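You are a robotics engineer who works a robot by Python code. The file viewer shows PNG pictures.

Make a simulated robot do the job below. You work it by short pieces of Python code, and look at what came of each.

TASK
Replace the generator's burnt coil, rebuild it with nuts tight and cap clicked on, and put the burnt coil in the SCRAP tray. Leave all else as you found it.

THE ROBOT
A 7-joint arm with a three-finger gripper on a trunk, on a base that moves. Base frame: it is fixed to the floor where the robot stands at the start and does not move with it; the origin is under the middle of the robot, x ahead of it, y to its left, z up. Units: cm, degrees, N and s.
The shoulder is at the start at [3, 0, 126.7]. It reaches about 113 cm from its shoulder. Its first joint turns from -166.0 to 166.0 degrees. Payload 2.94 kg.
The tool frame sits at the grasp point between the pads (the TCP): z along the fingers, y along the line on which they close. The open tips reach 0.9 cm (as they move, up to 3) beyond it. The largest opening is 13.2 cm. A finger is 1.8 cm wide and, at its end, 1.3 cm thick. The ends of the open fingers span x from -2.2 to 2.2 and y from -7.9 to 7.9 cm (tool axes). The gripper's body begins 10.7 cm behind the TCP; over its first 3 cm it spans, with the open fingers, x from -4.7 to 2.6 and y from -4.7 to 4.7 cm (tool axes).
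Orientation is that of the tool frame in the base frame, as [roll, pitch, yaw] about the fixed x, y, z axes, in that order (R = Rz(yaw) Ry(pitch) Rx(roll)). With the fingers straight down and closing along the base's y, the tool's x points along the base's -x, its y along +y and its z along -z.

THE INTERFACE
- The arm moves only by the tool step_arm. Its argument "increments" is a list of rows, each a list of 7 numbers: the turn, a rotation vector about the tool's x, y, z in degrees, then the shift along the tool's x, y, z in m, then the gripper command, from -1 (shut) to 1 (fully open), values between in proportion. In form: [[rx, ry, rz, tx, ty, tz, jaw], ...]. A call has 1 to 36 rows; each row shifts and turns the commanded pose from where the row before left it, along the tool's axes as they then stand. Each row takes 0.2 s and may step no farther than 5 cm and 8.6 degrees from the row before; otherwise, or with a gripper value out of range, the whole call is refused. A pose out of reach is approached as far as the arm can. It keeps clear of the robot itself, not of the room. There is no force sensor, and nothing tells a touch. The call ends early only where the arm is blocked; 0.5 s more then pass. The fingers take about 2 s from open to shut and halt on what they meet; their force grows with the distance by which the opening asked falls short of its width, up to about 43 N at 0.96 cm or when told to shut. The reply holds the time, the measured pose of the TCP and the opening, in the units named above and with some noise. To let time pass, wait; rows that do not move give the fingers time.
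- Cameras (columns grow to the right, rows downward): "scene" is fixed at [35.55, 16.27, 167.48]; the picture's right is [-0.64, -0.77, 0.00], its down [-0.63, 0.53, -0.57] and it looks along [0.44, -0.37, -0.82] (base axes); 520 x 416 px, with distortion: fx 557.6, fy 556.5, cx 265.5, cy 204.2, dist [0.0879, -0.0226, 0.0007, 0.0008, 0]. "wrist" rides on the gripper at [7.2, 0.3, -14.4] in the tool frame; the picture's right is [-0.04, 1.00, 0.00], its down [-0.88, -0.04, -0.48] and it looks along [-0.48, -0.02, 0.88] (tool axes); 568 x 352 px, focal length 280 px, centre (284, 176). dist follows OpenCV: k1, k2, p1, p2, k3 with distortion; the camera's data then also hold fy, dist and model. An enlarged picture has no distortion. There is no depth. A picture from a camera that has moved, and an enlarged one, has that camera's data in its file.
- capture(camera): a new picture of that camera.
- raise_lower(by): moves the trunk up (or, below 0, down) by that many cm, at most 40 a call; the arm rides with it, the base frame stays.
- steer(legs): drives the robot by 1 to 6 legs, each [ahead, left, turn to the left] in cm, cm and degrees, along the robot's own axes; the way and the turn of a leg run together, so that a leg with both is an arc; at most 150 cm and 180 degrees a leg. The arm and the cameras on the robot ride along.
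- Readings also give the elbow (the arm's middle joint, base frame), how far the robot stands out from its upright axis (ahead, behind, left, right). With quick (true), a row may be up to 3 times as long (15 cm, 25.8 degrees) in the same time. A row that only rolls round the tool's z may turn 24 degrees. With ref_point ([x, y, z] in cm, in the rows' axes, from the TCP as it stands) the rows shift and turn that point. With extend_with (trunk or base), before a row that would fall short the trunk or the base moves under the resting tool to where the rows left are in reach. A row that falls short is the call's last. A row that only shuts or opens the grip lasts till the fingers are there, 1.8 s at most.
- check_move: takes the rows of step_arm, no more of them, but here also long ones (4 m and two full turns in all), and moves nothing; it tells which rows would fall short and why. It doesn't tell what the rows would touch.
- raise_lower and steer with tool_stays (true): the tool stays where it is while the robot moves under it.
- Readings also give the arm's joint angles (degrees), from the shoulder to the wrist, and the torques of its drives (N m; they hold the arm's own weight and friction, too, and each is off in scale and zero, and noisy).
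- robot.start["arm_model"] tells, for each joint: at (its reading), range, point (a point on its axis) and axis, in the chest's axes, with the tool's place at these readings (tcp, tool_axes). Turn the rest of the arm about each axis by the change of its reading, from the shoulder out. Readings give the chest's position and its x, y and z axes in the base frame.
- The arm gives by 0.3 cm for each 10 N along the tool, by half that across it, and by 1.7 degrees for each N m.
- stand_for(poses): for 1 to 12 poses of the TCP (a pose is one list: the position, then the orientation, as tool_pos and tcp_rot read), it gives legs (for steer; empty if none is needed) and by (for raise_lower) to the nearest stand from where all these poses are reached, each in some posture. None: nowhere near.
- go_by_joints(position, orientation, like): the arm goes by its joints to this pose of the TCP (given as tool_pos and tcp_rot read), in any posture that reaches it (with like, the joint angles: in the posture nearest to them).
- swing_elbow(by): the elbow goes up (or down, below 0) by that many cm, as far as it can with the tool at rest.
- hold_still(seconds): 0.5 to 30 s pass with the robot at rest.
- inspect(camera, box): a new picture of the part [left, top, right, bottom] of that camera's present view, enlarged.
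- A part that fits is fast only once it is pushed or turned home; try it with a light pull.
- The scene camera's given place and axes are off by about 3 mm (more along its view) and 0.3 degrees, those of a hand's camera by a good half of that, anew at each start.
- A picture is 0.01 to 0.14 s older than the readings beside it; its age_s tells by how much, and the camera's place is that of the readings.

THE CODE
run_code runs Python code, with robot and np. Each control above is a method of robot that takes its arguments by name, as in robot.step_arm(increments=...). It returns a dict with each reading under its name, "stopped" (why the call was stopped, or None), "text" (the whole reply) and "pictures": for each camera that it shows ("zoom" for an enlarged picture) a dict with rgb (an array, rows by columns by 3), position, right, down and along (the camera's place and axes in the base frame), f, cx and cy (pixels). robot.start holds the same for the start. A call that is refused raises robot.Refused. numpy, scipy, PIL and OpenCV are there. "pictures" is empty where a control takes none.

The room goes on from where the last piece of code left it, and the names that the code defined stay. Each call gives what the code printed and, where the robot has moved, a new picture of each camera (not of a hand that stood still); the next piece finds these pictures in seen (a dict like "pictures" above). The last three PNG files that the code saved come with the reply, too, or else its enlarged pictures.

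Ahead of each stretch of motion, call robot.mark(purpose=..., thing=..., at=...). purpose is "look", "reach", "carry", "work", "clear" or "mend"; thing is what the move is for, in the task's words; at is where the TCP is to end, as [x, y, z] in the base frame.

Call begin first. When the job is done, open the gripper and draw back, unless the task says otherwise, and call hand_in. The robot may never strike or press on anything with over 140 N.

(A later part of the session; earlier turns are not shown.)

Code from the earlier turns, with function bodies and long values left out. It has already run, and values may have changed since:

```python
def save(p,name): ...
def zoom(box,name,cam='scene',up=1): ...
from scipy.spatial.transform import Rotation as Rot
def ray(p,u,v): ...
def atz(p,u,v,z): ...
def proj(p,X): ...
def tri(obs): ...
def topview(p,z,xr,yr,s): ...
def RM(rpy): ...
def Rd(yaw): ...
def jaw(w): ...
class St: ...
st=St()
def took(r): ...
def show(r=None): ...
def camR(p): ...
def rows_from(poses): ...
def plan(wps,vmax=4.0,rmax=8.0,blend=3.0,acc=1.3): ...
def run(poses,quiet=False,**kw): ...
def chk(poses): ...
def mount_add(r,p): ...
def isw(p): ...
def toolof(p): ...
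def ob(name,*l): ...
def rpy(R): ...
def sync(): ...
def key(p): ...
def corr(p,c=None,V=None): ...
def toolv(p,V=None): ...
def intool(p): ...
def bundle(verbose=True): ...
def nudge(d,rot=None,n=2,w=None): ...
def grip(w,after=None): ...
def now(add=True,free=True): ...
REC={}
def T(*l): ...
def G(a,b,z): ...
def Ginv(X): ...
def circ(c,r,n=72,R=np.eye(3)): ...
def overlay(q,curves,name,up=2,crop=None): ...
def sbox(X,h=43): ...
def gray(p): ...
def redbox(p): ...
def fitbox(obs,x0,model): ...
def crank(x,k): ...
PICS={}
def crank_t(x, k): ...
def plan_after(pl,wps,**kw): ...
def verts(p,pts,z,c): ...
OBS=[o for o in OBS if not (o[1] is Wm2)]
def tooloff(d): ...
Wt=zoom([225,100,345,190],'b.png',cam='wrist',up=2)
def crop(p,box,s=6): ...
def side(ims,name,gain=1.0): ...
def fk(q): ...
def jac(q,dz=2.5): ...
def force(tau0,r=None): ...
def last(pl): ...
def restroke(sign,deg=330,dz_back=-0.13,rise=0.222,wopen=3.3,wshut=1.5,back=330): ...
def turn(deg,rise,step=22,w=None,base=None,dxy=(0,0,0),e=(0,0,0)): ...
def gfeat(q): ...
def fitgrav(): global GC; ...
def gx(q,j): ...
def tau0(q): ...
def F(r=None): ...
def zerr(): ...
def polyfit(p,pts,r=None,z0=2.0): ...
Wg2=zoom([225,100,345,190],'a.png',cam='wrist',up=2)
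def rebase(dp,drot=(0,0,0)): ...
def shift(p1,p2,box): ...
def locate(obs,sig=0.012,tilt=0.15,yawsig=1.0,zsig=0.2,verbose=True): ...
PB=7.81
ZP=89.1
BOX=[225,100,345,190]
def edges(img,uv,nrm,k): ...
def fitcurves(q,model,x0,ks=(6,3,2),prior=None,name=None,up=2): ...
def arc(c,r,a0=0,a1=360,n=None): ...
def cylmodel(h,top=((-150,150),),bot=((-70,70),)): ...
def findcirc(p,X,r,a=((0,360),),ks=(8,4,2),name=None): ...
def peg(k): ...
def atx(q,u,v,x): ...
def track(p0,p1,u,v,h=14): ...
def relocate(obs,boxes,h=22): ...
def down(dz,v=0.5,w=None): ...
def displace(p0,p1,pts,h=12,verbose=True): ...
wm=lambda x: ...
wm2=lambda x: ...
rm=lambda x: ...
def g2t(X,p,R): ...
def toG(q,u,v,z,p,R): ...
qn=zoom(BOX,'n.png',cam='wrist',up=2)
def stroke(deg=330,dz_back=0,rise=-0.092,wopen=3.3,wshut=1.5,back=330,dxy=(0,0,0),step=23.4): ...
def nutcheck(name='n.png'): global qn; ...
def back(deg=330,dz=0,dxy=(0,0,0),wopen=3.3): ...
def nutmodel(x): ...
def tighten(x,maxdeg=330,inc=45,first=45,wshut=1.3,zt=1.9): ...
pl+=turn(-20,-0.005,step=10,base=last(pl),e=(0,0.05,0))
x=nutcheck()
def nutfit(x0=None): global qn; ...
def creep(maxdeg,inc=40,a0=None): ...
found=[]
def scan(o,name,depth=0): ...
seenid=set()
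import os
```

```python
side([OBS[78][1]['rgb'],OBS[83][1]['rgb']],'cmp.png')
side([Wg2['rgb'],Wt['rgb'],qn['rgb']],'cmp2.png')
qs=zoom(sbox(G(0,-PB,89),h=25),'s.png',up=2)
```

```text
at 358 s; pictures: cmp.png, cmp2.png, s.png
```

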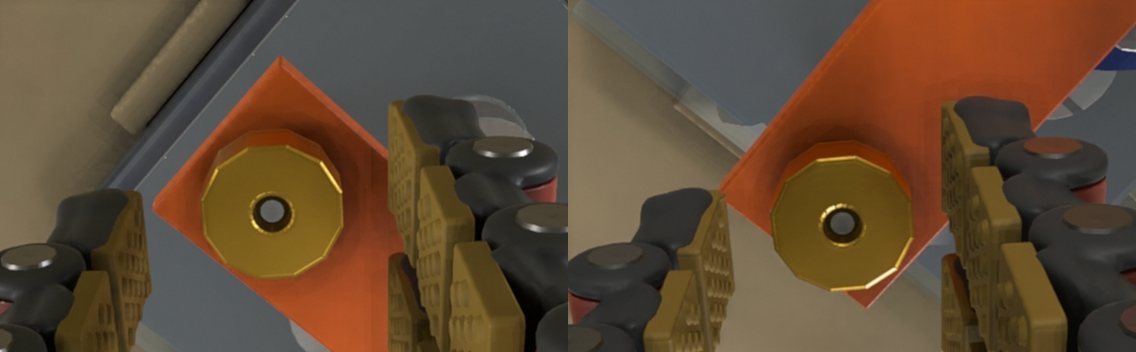

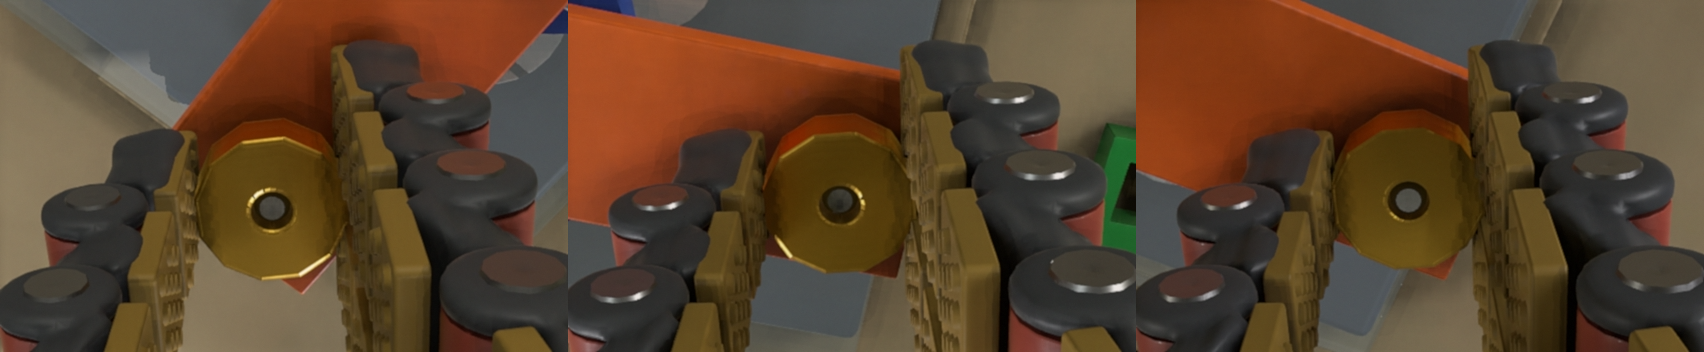

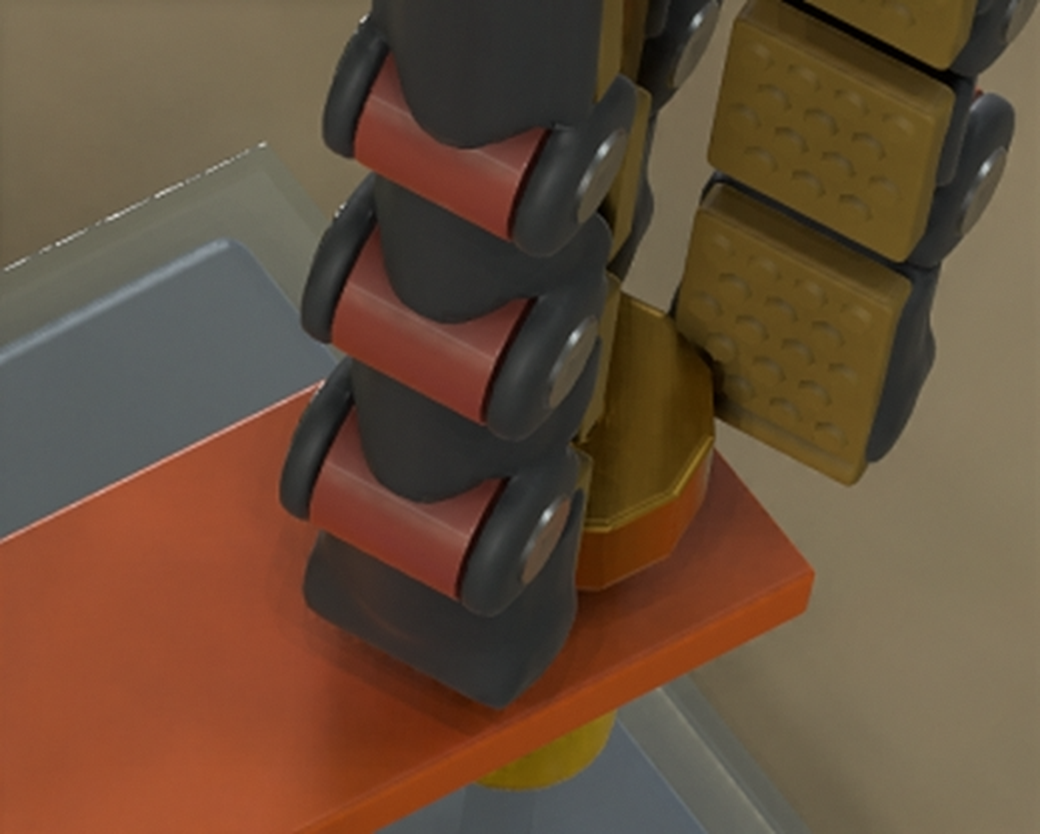

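```python
def tipdepth(q,x0,name=None):
    qi=intool(q); best=None
    for a in (5,15,25):
        x,e=fitcurves(qi,nutmodel,[x0[0],x0[1],x0[2],a,0.89],ks=(10,6,3,2),prior=[1,1,.3,15,.02])
        if best is None or e<best[1]: best=(x,e)
    x,e=best
    m=lambda y:[arc([x[0],x[1]+y[2],x[2]+y[0]],y[1])]
    y,e2=fitcurves(qi,m,[0.1,0.2,0],ks=(4,3,2),prior=[1,1,1])
    u,v=proj(qi,x[None,:3])[0]
    if name: overlay(qi,nutmodel(x)+m(y),name,up=4,crop=[int(u*4-340),int(v*4-380),int(u*4+340),int(v*4+320)])
    return x,e,y,e2
print('orig R gripped',tipdepth(Wg2,[0,0.08,1.7],'o.png'))
print('now',tipdepth(qn,[0.07,0.08,1.9],'o2.png'))
for k in (78,83):
    o=OBS[k][1]; pt,Rt=toolof(o); X=Rt.T@(G(0,PB if k==78 else -PB,89.31)-pt); print(k,X,tipdepth(o,X,'o3.png'))
```

```text
orig R gripped (array([ 0.02 ,  0.083,  1.627, 10.731,  0.852]), 0.2151917699044112, array([ 0.103,  0.206, -0.002]), 0.040557227439647646)
now (array([ 0.073,  0.09 ,  1.898, 13.023,  0.878]), 0.1961761812845756, array([0.018, 0.207, 0.001]), 0.10536611209583646)
78 [ 0.041 -0.035  3.606] (array([ 0.181,  0.086,  3.644, 13.698,  0.901]), 0.28165398299792754, array([0.097, 0.211, 0.005]), 0.050597904525624904)
83 [ 0.02  -0.     3.196] (array([ 0.118,  0.126,  3.216, 12.317,  0.859]), 0.2231250607783629, array([0.105, 0.209, 0.   ]), 0.011750218864353278)
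at 358 s; pictures: o.png, o2.png, o3.png
```

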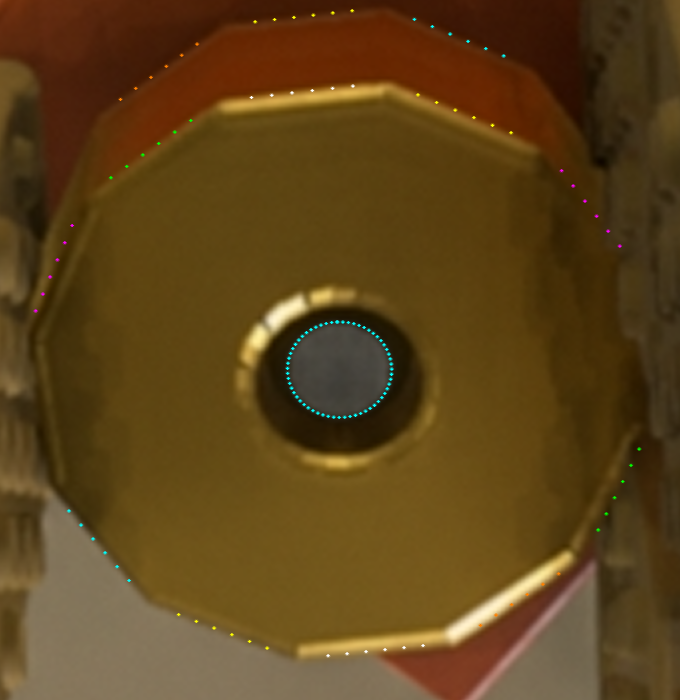

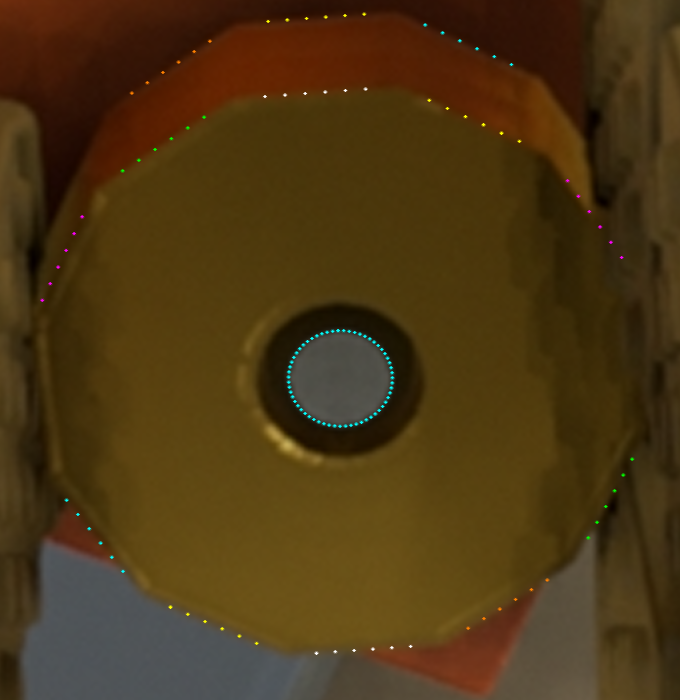

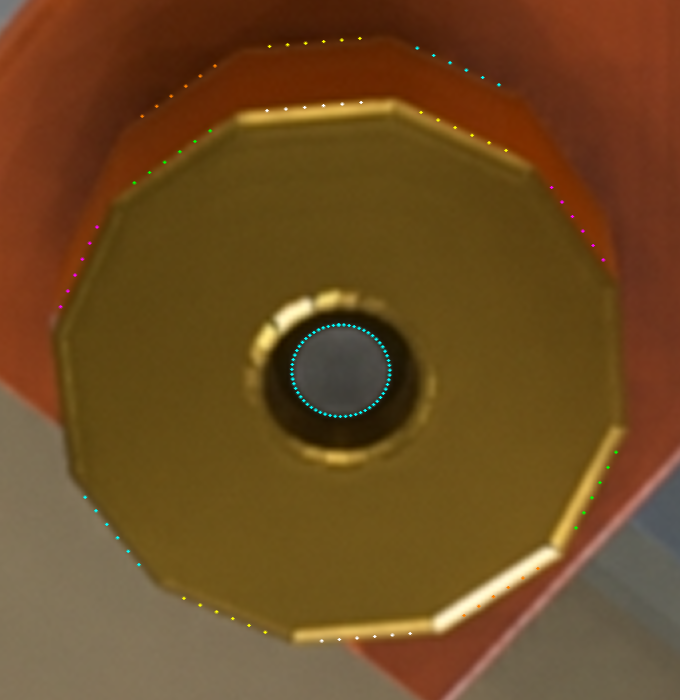

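```python
qs=zoom([225,195,355,300],'s.png',up=2)
qs2=zoom(sbox(G(0,PB,87),h=30),'s2.png',up=2)
qw=zoom([0,0,160,100],'w.png',cam='wrist',up=2)
```

```text
at 358 s; pictures: s.png, s2.png, w.png
```

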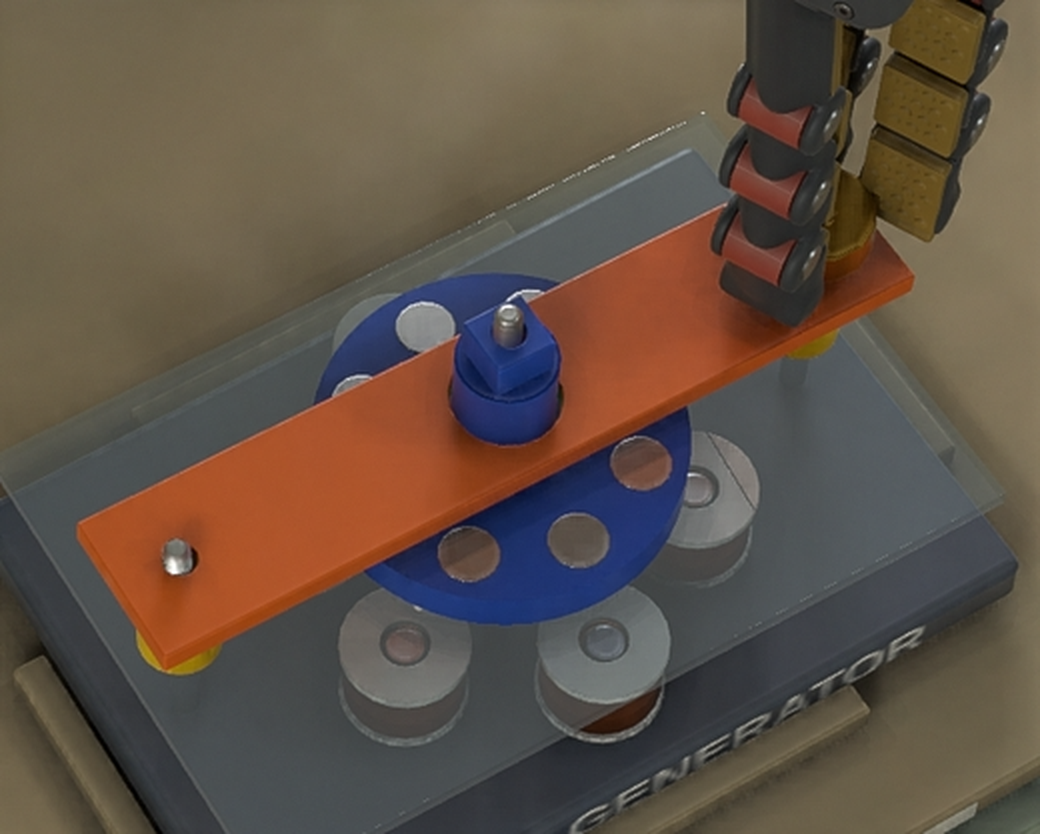

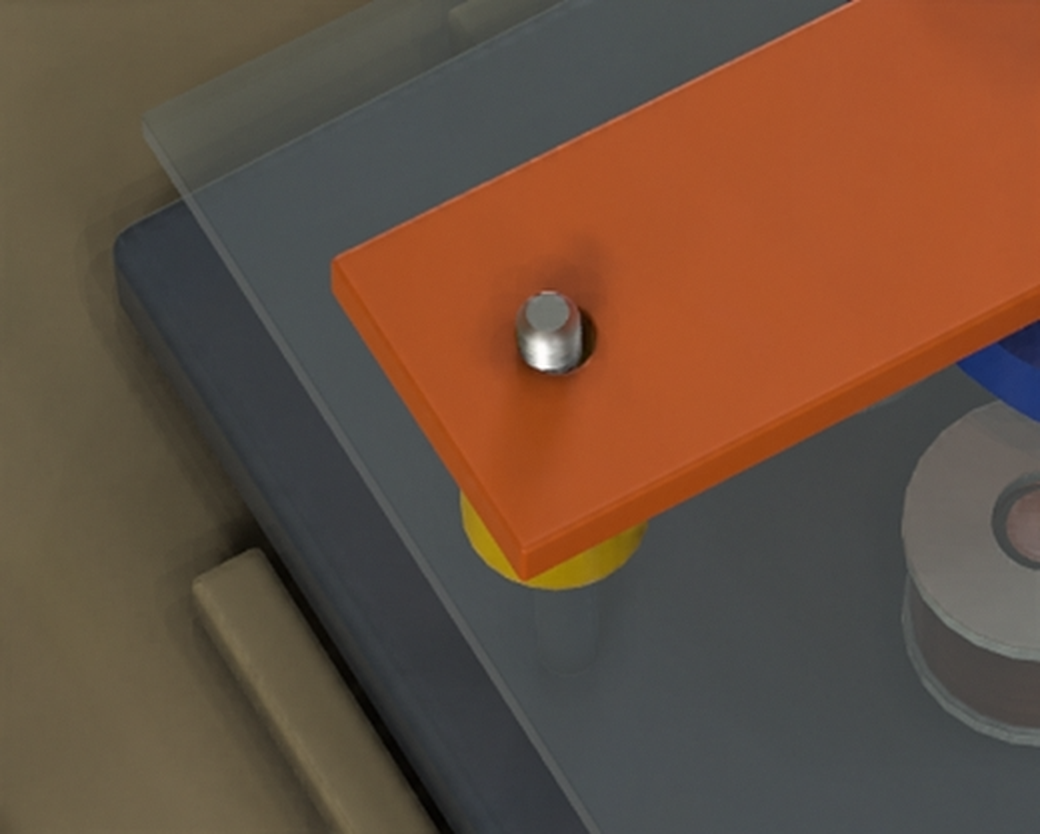

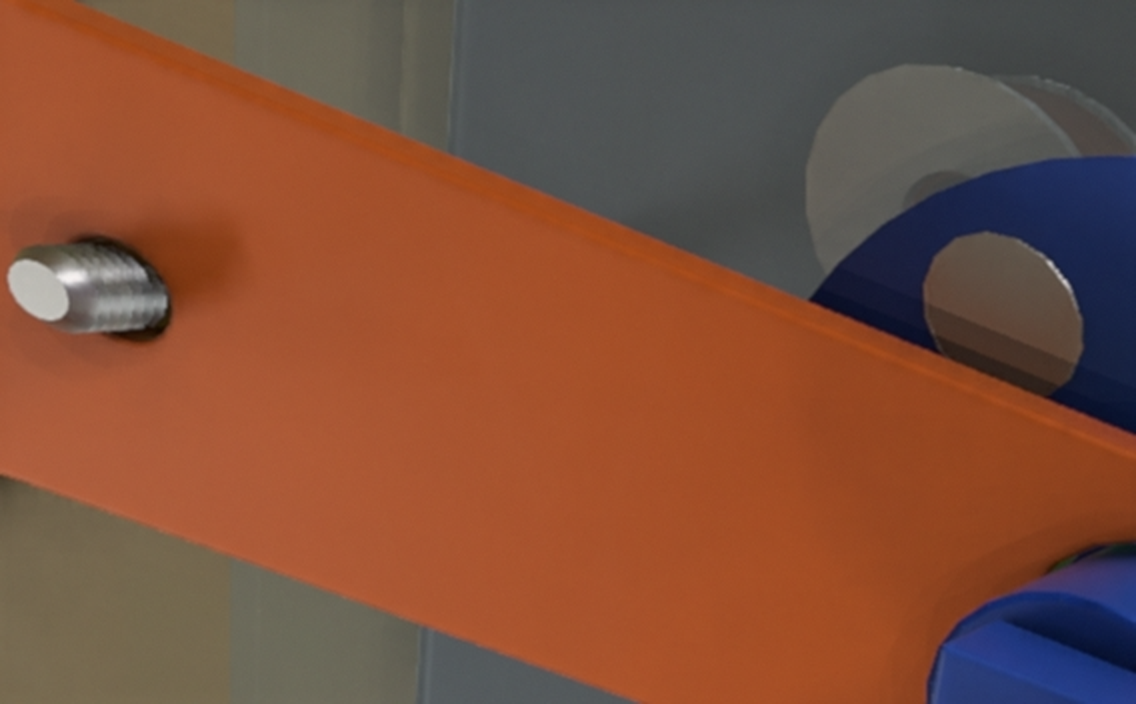

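```python
robot.mark(purpose="mend", thing="right brass nut", at=list(map(float,G(0.05,-PB+0.05,91.25))))
r=run(turn(295,0.085,step=23.4,e=(0.05,0.07,0)))
x,e=nutfit(); print(tipdepth(qn,x,'o.png')); print(F())
qs=zoom([225,195,355,300],'s.png',up=2)
qs2=zoom(sbox(G(0,PB,87),h=30),'s2.png',up=2)
```

```text
t 361.4 pos [ 68.26 -24.37  91.18] rot [-179.8   -0.2  -47.7] w 2.33 stop None
   q [   5.6   15.1   45.6   99.3    0.1   19.5 -137.9] tau [  0.15 -21.02 -16.66  -4.88   0.23   1.54   0.2 ] chest [ 20.18 -20.08 126.8 ]
   meas-cmd [-0.149 -0.157 -0.377] [-0.014 -0.282  0.3  ]
(array([ 0.088,  0.091,  1.91 , 12.895,  0.863]), 0.15202131825080448, array([ 0.064,  0.209, -0.003]), 0.008845943511847098)
[ 2.871 -1.188 -0.268]
at 361 s; pictures: scene, wrist, o.png, s.png, s2.png
```

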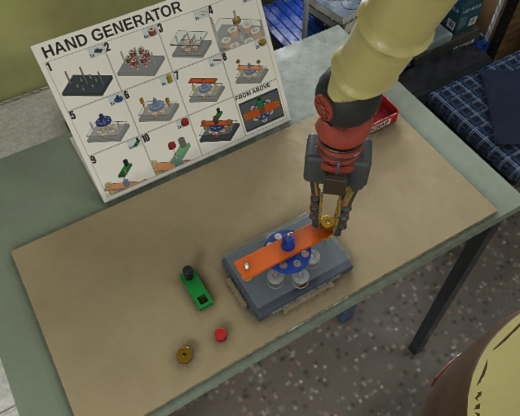

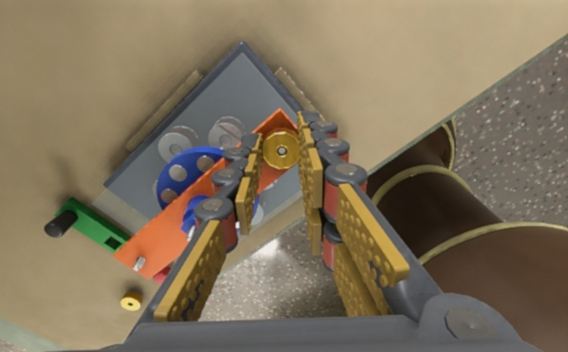

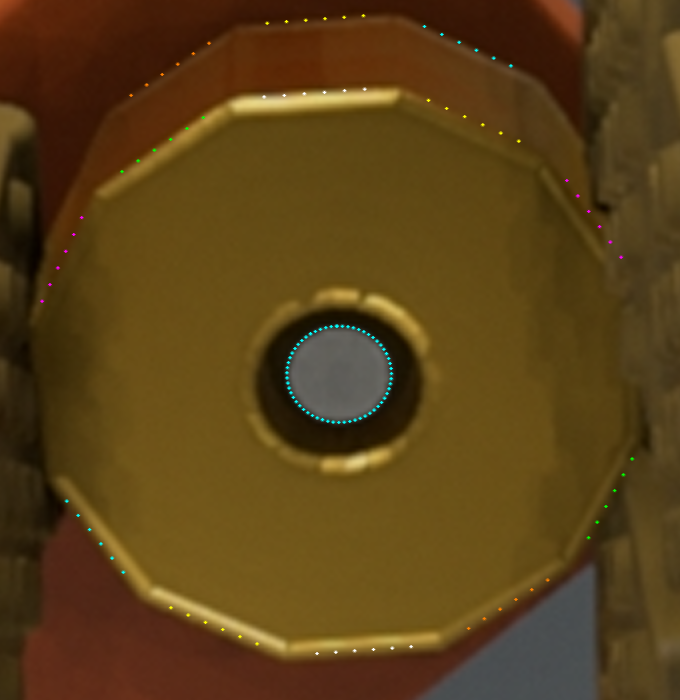

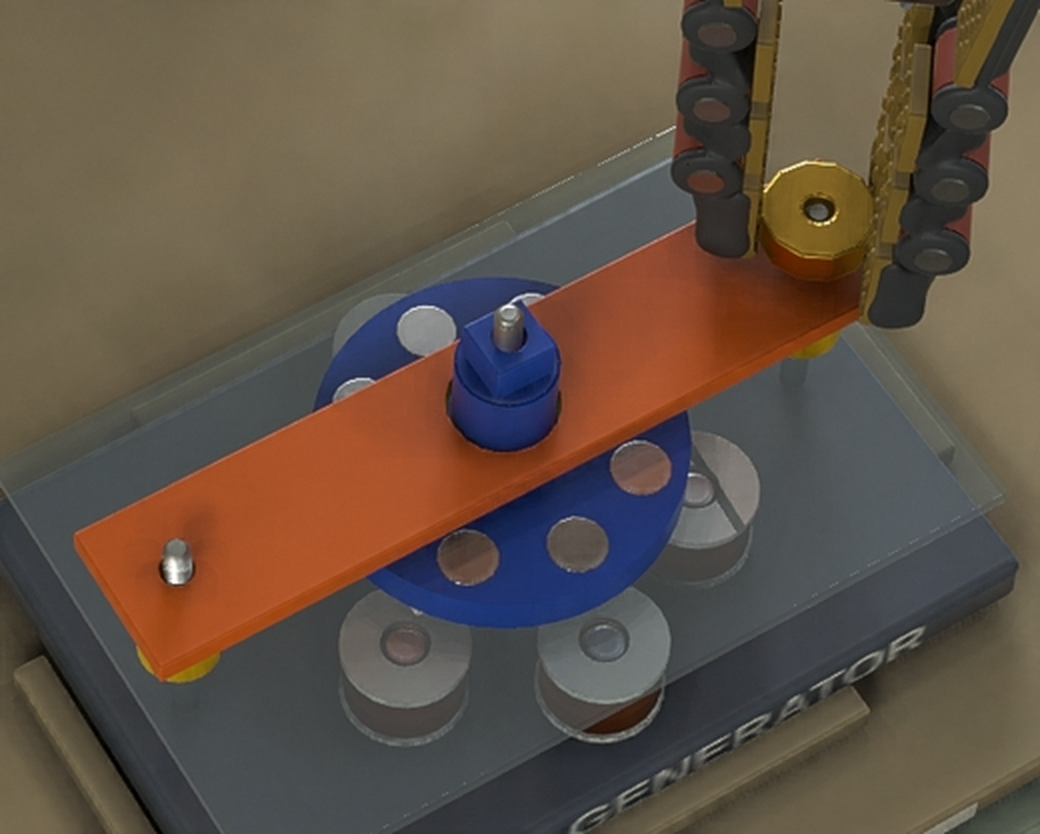

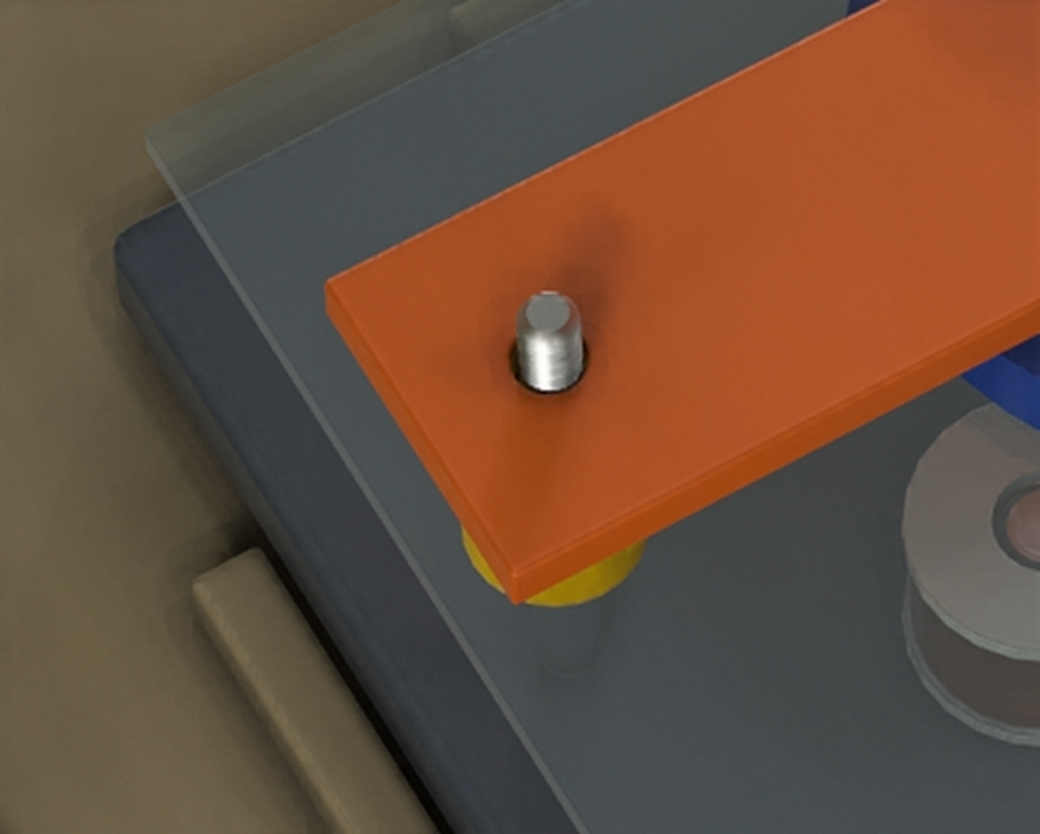

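```python
r=run(turn(27,0.008,step=15,e=(0.05,0.07,0)))
robot.mark(purpose="clear", thing="right brass nut", at=list(map(float,st.cp+[0,0,4.5])))
r=run(grip(3.5))
x,e=nutfit(); print(tipdepth(qn,x,'o.png')); PICS['nutR_back']=qn; REC['nutR_back']=(st.cp.copy(),st.cR.copy())
print('cmd-meas',st.p-st.cp)
pn,Rn=REC['nutL_off']
robot.mark(purpose="reach", thing="left brass nut", at=list(map(float,pn)))
pl=plan([dict(p=np.r_[st.cp[:2],96.5],R=st.cR,w=3.6,b=2),dict(p=np.r_[pn[:2]+[0.1,0.2],96.0],R=Rn,w=3.8,b=4),dict(p=np.r_[pn[:2]+[0.1,0.2],88.0],R=Rn,w=3.8,b=0.5),dict(p=np.r_[pn[:2]+[0.1,0.2],84.5],R=Rn,w=3.8,v=1.4)],rmax=8.5)
r=run(pl); now()
q=zoom(BOX,'a.png',cam='wrist',up=2)
side([PICS['nutL_dn']['rgb'],PICS['nutL_rel']['rgb'],q['rgb']],'cmp.png')
qs=zoom([225,195,355,300],'s.png',up=2); PICS['s_Ronly']=qs
```

```text
t 362.4 pos [ 68.22 -24.34  91.19] rot [-179.8   -0.5  -20.6] w 2.33 stop None
   q [   5.7   14.8   45.8   99.5    0.4   19.  -165.4] tau [  2.12 -19.52 -15.09  -3.31  -0.13   2.11   0.2 ] chest [ 20.08 -20.02 126.76]
   meas-cmd [-0.149 -0.126 -0.375] [ 0.009 -0.538  0.401]
t 363.5 pos [ 68.26 -24.49  91.19] rot [-179.7    0.   -21.1] w 3.49 stop None
   q [   5.8   15.1   45.7   99.4    1.1   19.6 -165.7] tau [  2.03 -21.78 -17.83  -6.58   0.23   0.74   0.28] chest [ 19.96 -19.97 126.83]
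   meas-cmd [-0.109 -0.276 -0.375] [ 0.28  -0.108 -0.1  ]
(array([ 0.273,  0.019,  1.854, 12.915,  0.883]), 0.07709329591513325, array([ 0.089,  0.207, -0.004]), 0.02277439963484977)
cmd-meas [-0.109 -0.276 -0.375]
t 367.3 pos [68.18  6.13 84.4 ] rot [179.9   0.4 -91.2] w 3.83 stop None
   q [-29.5  29.4  44.   86.3   1.3  19.8 -60.5] tau [  1.51 -25.89 -18.83  -7.16   0.21   0.78   0.19] chest [ 20.11 -19.62 126.75]
   meas-cmd [-0.051 -0.056 -0.1  ] [ 0.133 -0.089  0.08 ]
   tool [68.201  6.071 84.205] err [-0.029 -0.114 -0.295] rot err [ 0.164 -0.2    0.029]
at 367 s; pictures: scene, wrist, a.png, cmp.png, s.png
```

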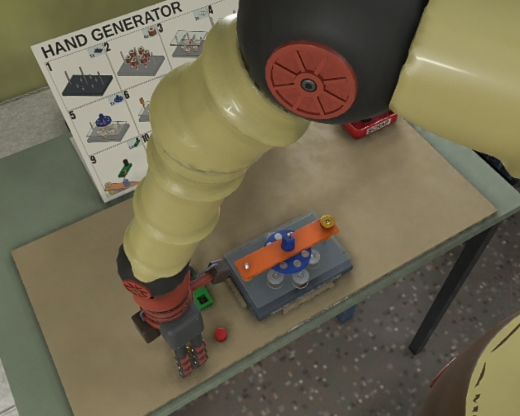

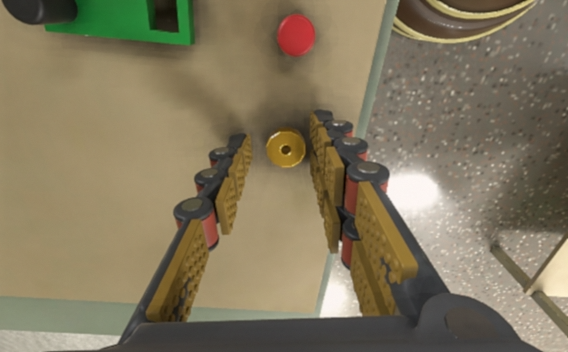

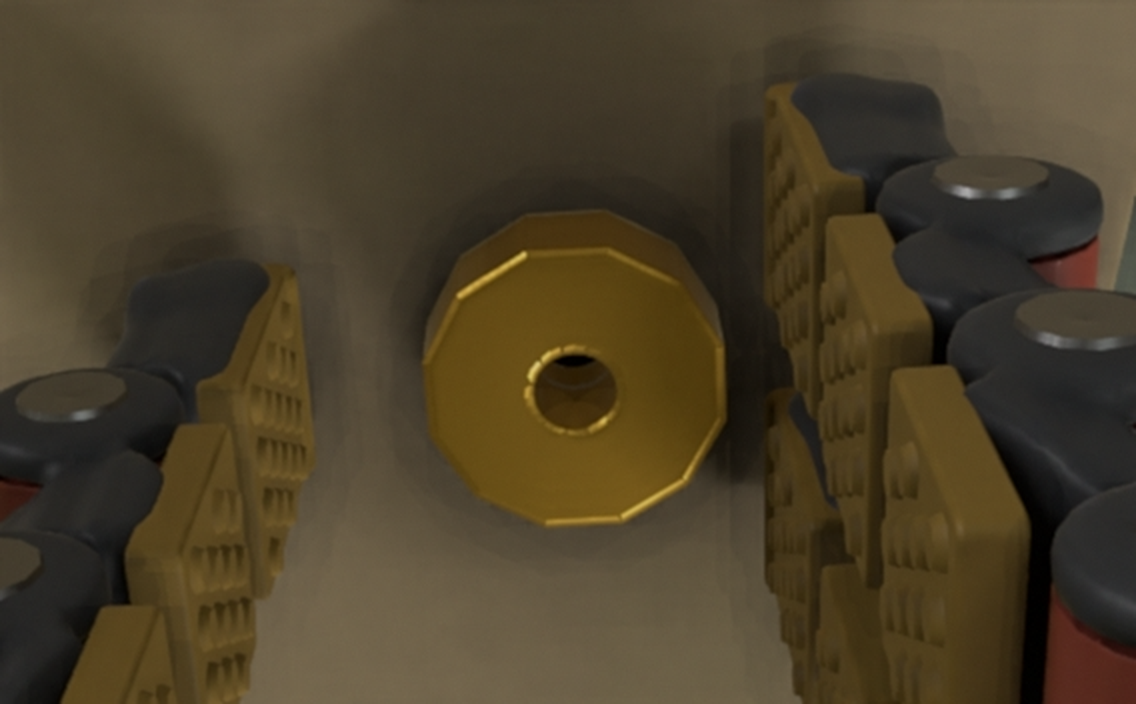

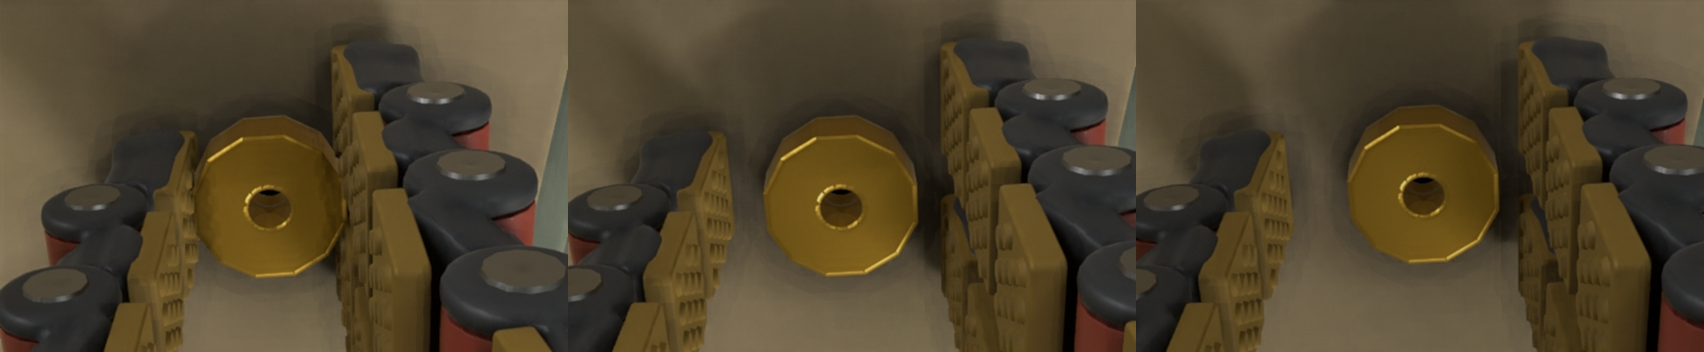

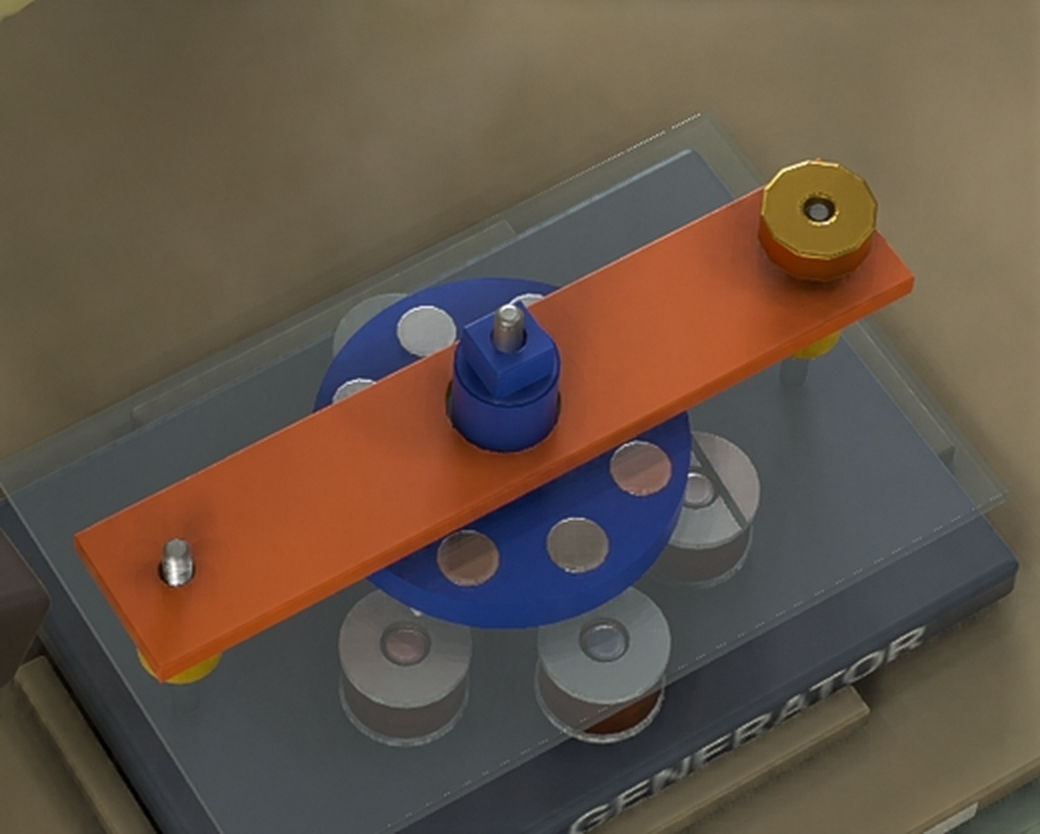

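```python
x,e=fitcurves(intool(q),nutmodel,[0.05,0.35,2.05,13,0.89],ks=(10,6,3,2),prior=[1,1,.3,15,.02]); print(x,e)
r=run(grip(1.3,nudge([x[0]-0.0,x[1]-0.05,x[2]-1.87],n=1)))
x,e=nutfit(); print(x,e); XN=x
if 2.2<r['gripper_width']<2.45:
    robot.mark(purpose="carry", thing="left brass nut", at=list(map(float,G(0.05,PB+0.05,91.65))))
    RN=Rd(356)
    ph=G(0.15,PB+0.12,94.7)-RN@np.array([0.7,0,0])
    pl=plan([dict(p=np.r_[st.cp[:2],94.7],R=st.cR@Rot.from_rotvec([0,0,-25],degrees=True).as_matrix(),b=3.5),dict(p=ph,R=RN,v=2.5)],rmax=8.5)
    chk(pl)
    r=run(pl); now(); print(F())
    qa=zoom([205,80,365,190],'a.png',cam='wrist',up=2)
    qb=zoom([320,70,520,200],'b.png',cam='wrist',up=2)
```

```text
[ 0.037  0.328  2.182 14.455  0.897] 0.23507213434416813
t 368.5 pos [67.89  6.15 83.94] rot [179.9   0.4 -91.2] w 2.33 stop None
   q [-29.6  29.6  44.2  86.3   1.2  19.4 -60.3] tau [  2.12 -26.11 -18.57  -7.28   0.18   0.8    0.29] chest [ 20.09 -19.63 126.75]
   meas-cmd [-0.061 -0.006 -0.248] [ 0.133 -0.089  0.08 ]
[-0.029  0.038  1.82  14.219  0.908] 0.21735985594560264
14 every row is in reach
t 371.7 pos [70.1  -8.99 94.48] rot [179.8   0.1  -4.1] w 2.33 stop None
   q [ -13.    14.8   42.5   97.1   -0.3   25.4 -162.7] tau [  1.32 -22.85 -18.49  -8.01   0.15   0.75   0.24] chest [ 20.03 -19.74 126.83]
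   meas-cmd [-0.143 -0.125 -0.22 ] [-0.192  0.114 -0.1  ]
   tool [70.27  -9.111 94.326] err [ 0.027 -0.246 -0.374] rot err [-0.192  0.067 -0.058]
[0.198 0.125 0.36 ]
at 372 s; pictures: scene, wrist, n.png, a.png, b.png
```

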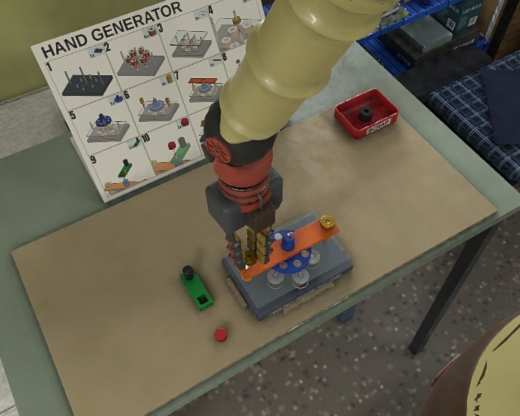

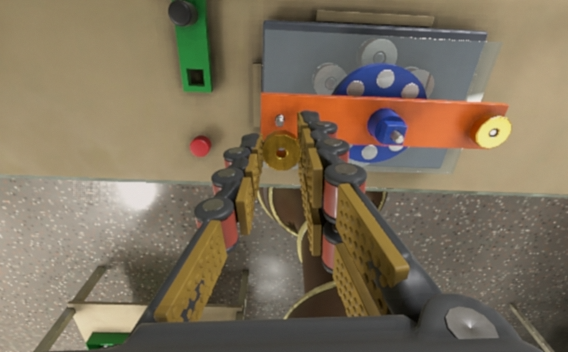

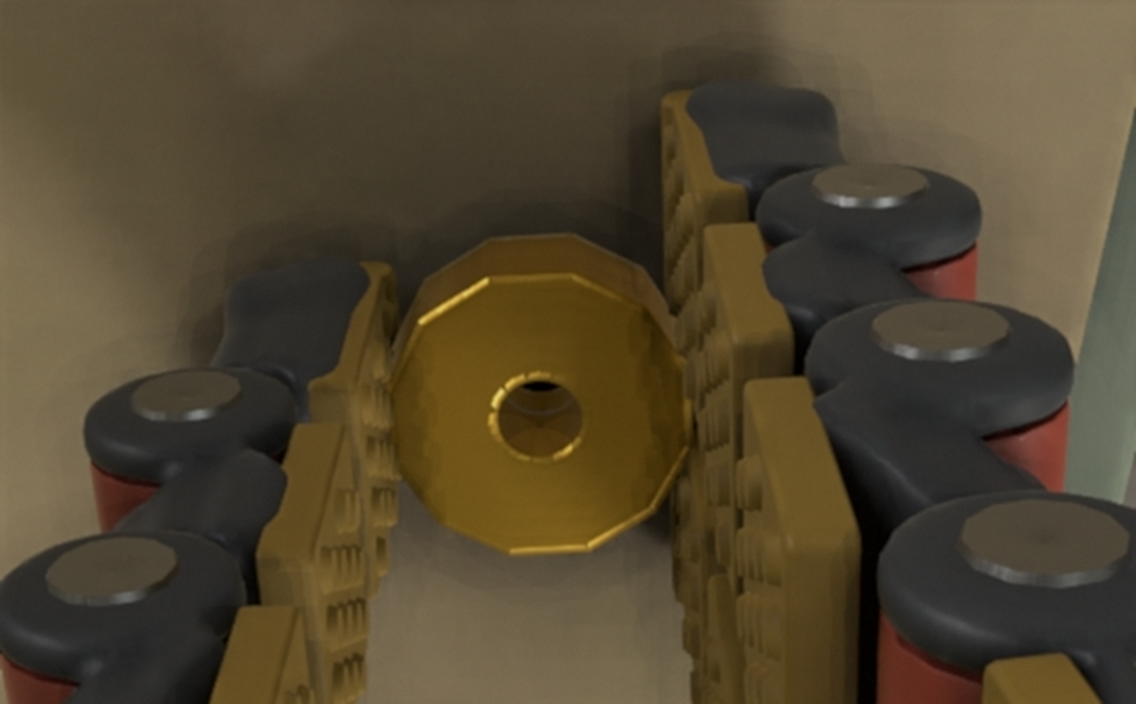

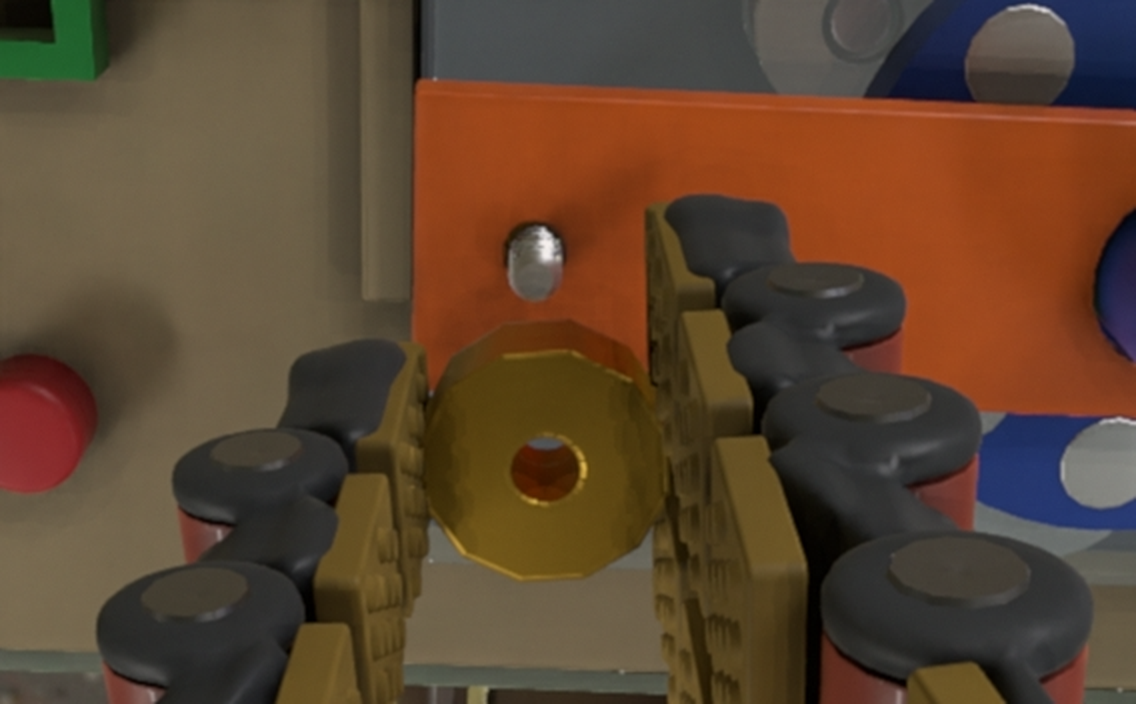

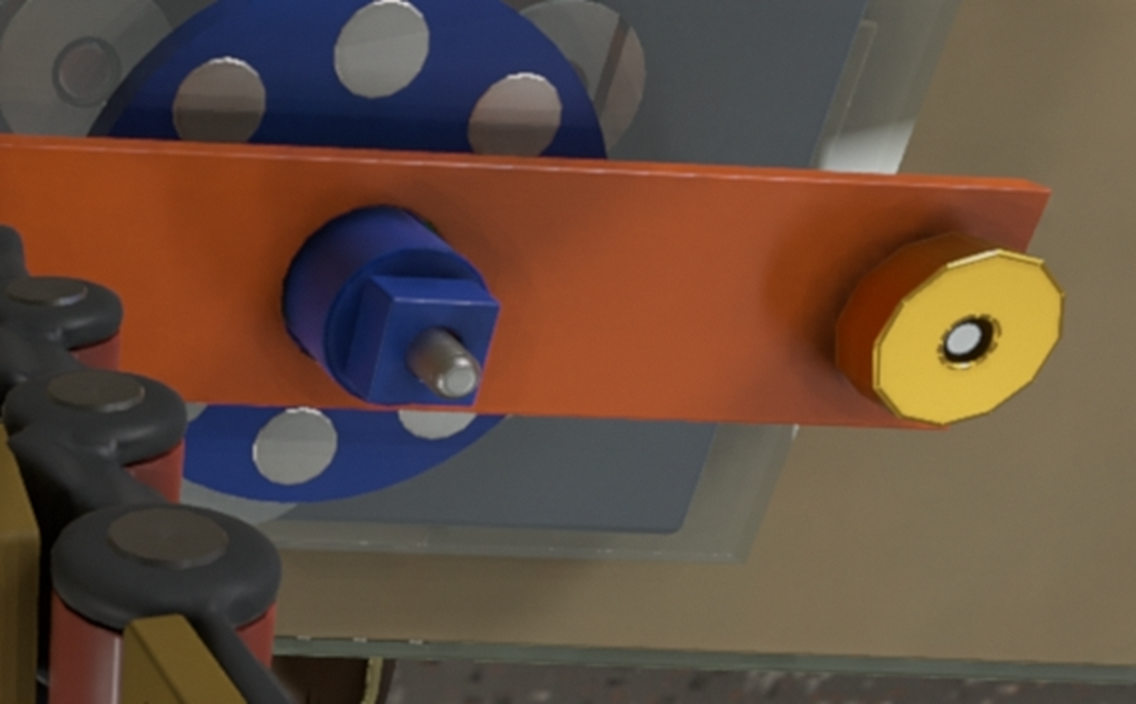

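```python
obs=[(qa,534.5,281,(0,PB,ZP)),(qb,963,339,(0,-PB,ZP))]
p,R=locate(obs)
tg=R.T@(np.array([0,PB,ZP])-p); print('post top in tool',tg)
KP=dict(cornerFL=toG(qa,416,94,88.1,p,R),pegFL=toG(qb,86,71,84.29,p,R),shaft=toG(qb,459,381,91.5,p,R),cornerFR=toG(qb,1050,191,88.0,p,R)); print(KP)
x,e=nutfit(); print(x,e); XN=x
d=np.array([tg[0]-x[0],tg[1]-x[1],tg[2]-(x[2]+1.27)-0.4]); print(d)
pl=[(st.cp+st.cR@(d*np.array(k)),st.cR,st.cw) for k in ([.45,.45,.3],[.9,.9,.7],[1,1,1])]
r=run(pl); now(); print(F())
qa=zoom([205,80,365,190],'a.png',cam='wrist',up=2)
qb=zoom([325,85,535,215],'b.png',cam='wrist',up=2)
```

```text
tool in generator [-0.756  7.721 94.316] [179.809   0.057   5.004] corr [-0.275  0.094 -0.01   0.004  0.004 -0.237] res [ 0.  0. -0.  0.]
post top in tool [ 0.766 -0.04   5.215]
{'cornerFL': array([ 1.775,  9.205, 88.1  ]), 'pegFL': array([ 2.124,  3.631, 84.29 ]), 'shaft': array([ 0.011,  0.015, 91.5  ]), 'cornerFR': array([ 1.774, -9.042, 88.   ])}
[-0.125  0.059  2.108 13.82   0.815] 0.2368750985928627
[ 0.891 -0.1    1.437]
t 372.7 pos [70.99 -9.01 93.04] rot [179.8   0.1  -4.2] w 2.33 stop None
   q [ -12.8   17.1   42.8   95.3   -0.3   24.6 -162.7] tau [  0.95 -22.71 -19.51  -8.62   0.12   0.83   0.22] chest [ 19.99 -19.73 126.83]
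   meas-cmd [-0.149 -0.183 -0.223] [-0.192  0.114 -0.2  ]
   tool [70.929 -9.155 93.029] err [-0.21  -0.327 -0.233] rot err [-0.057  0.002 -0.236]
[ 0.25   0.315 -0.745]
at 373 s; pictures: scene, wrist, n.png, a.png, b.png
```

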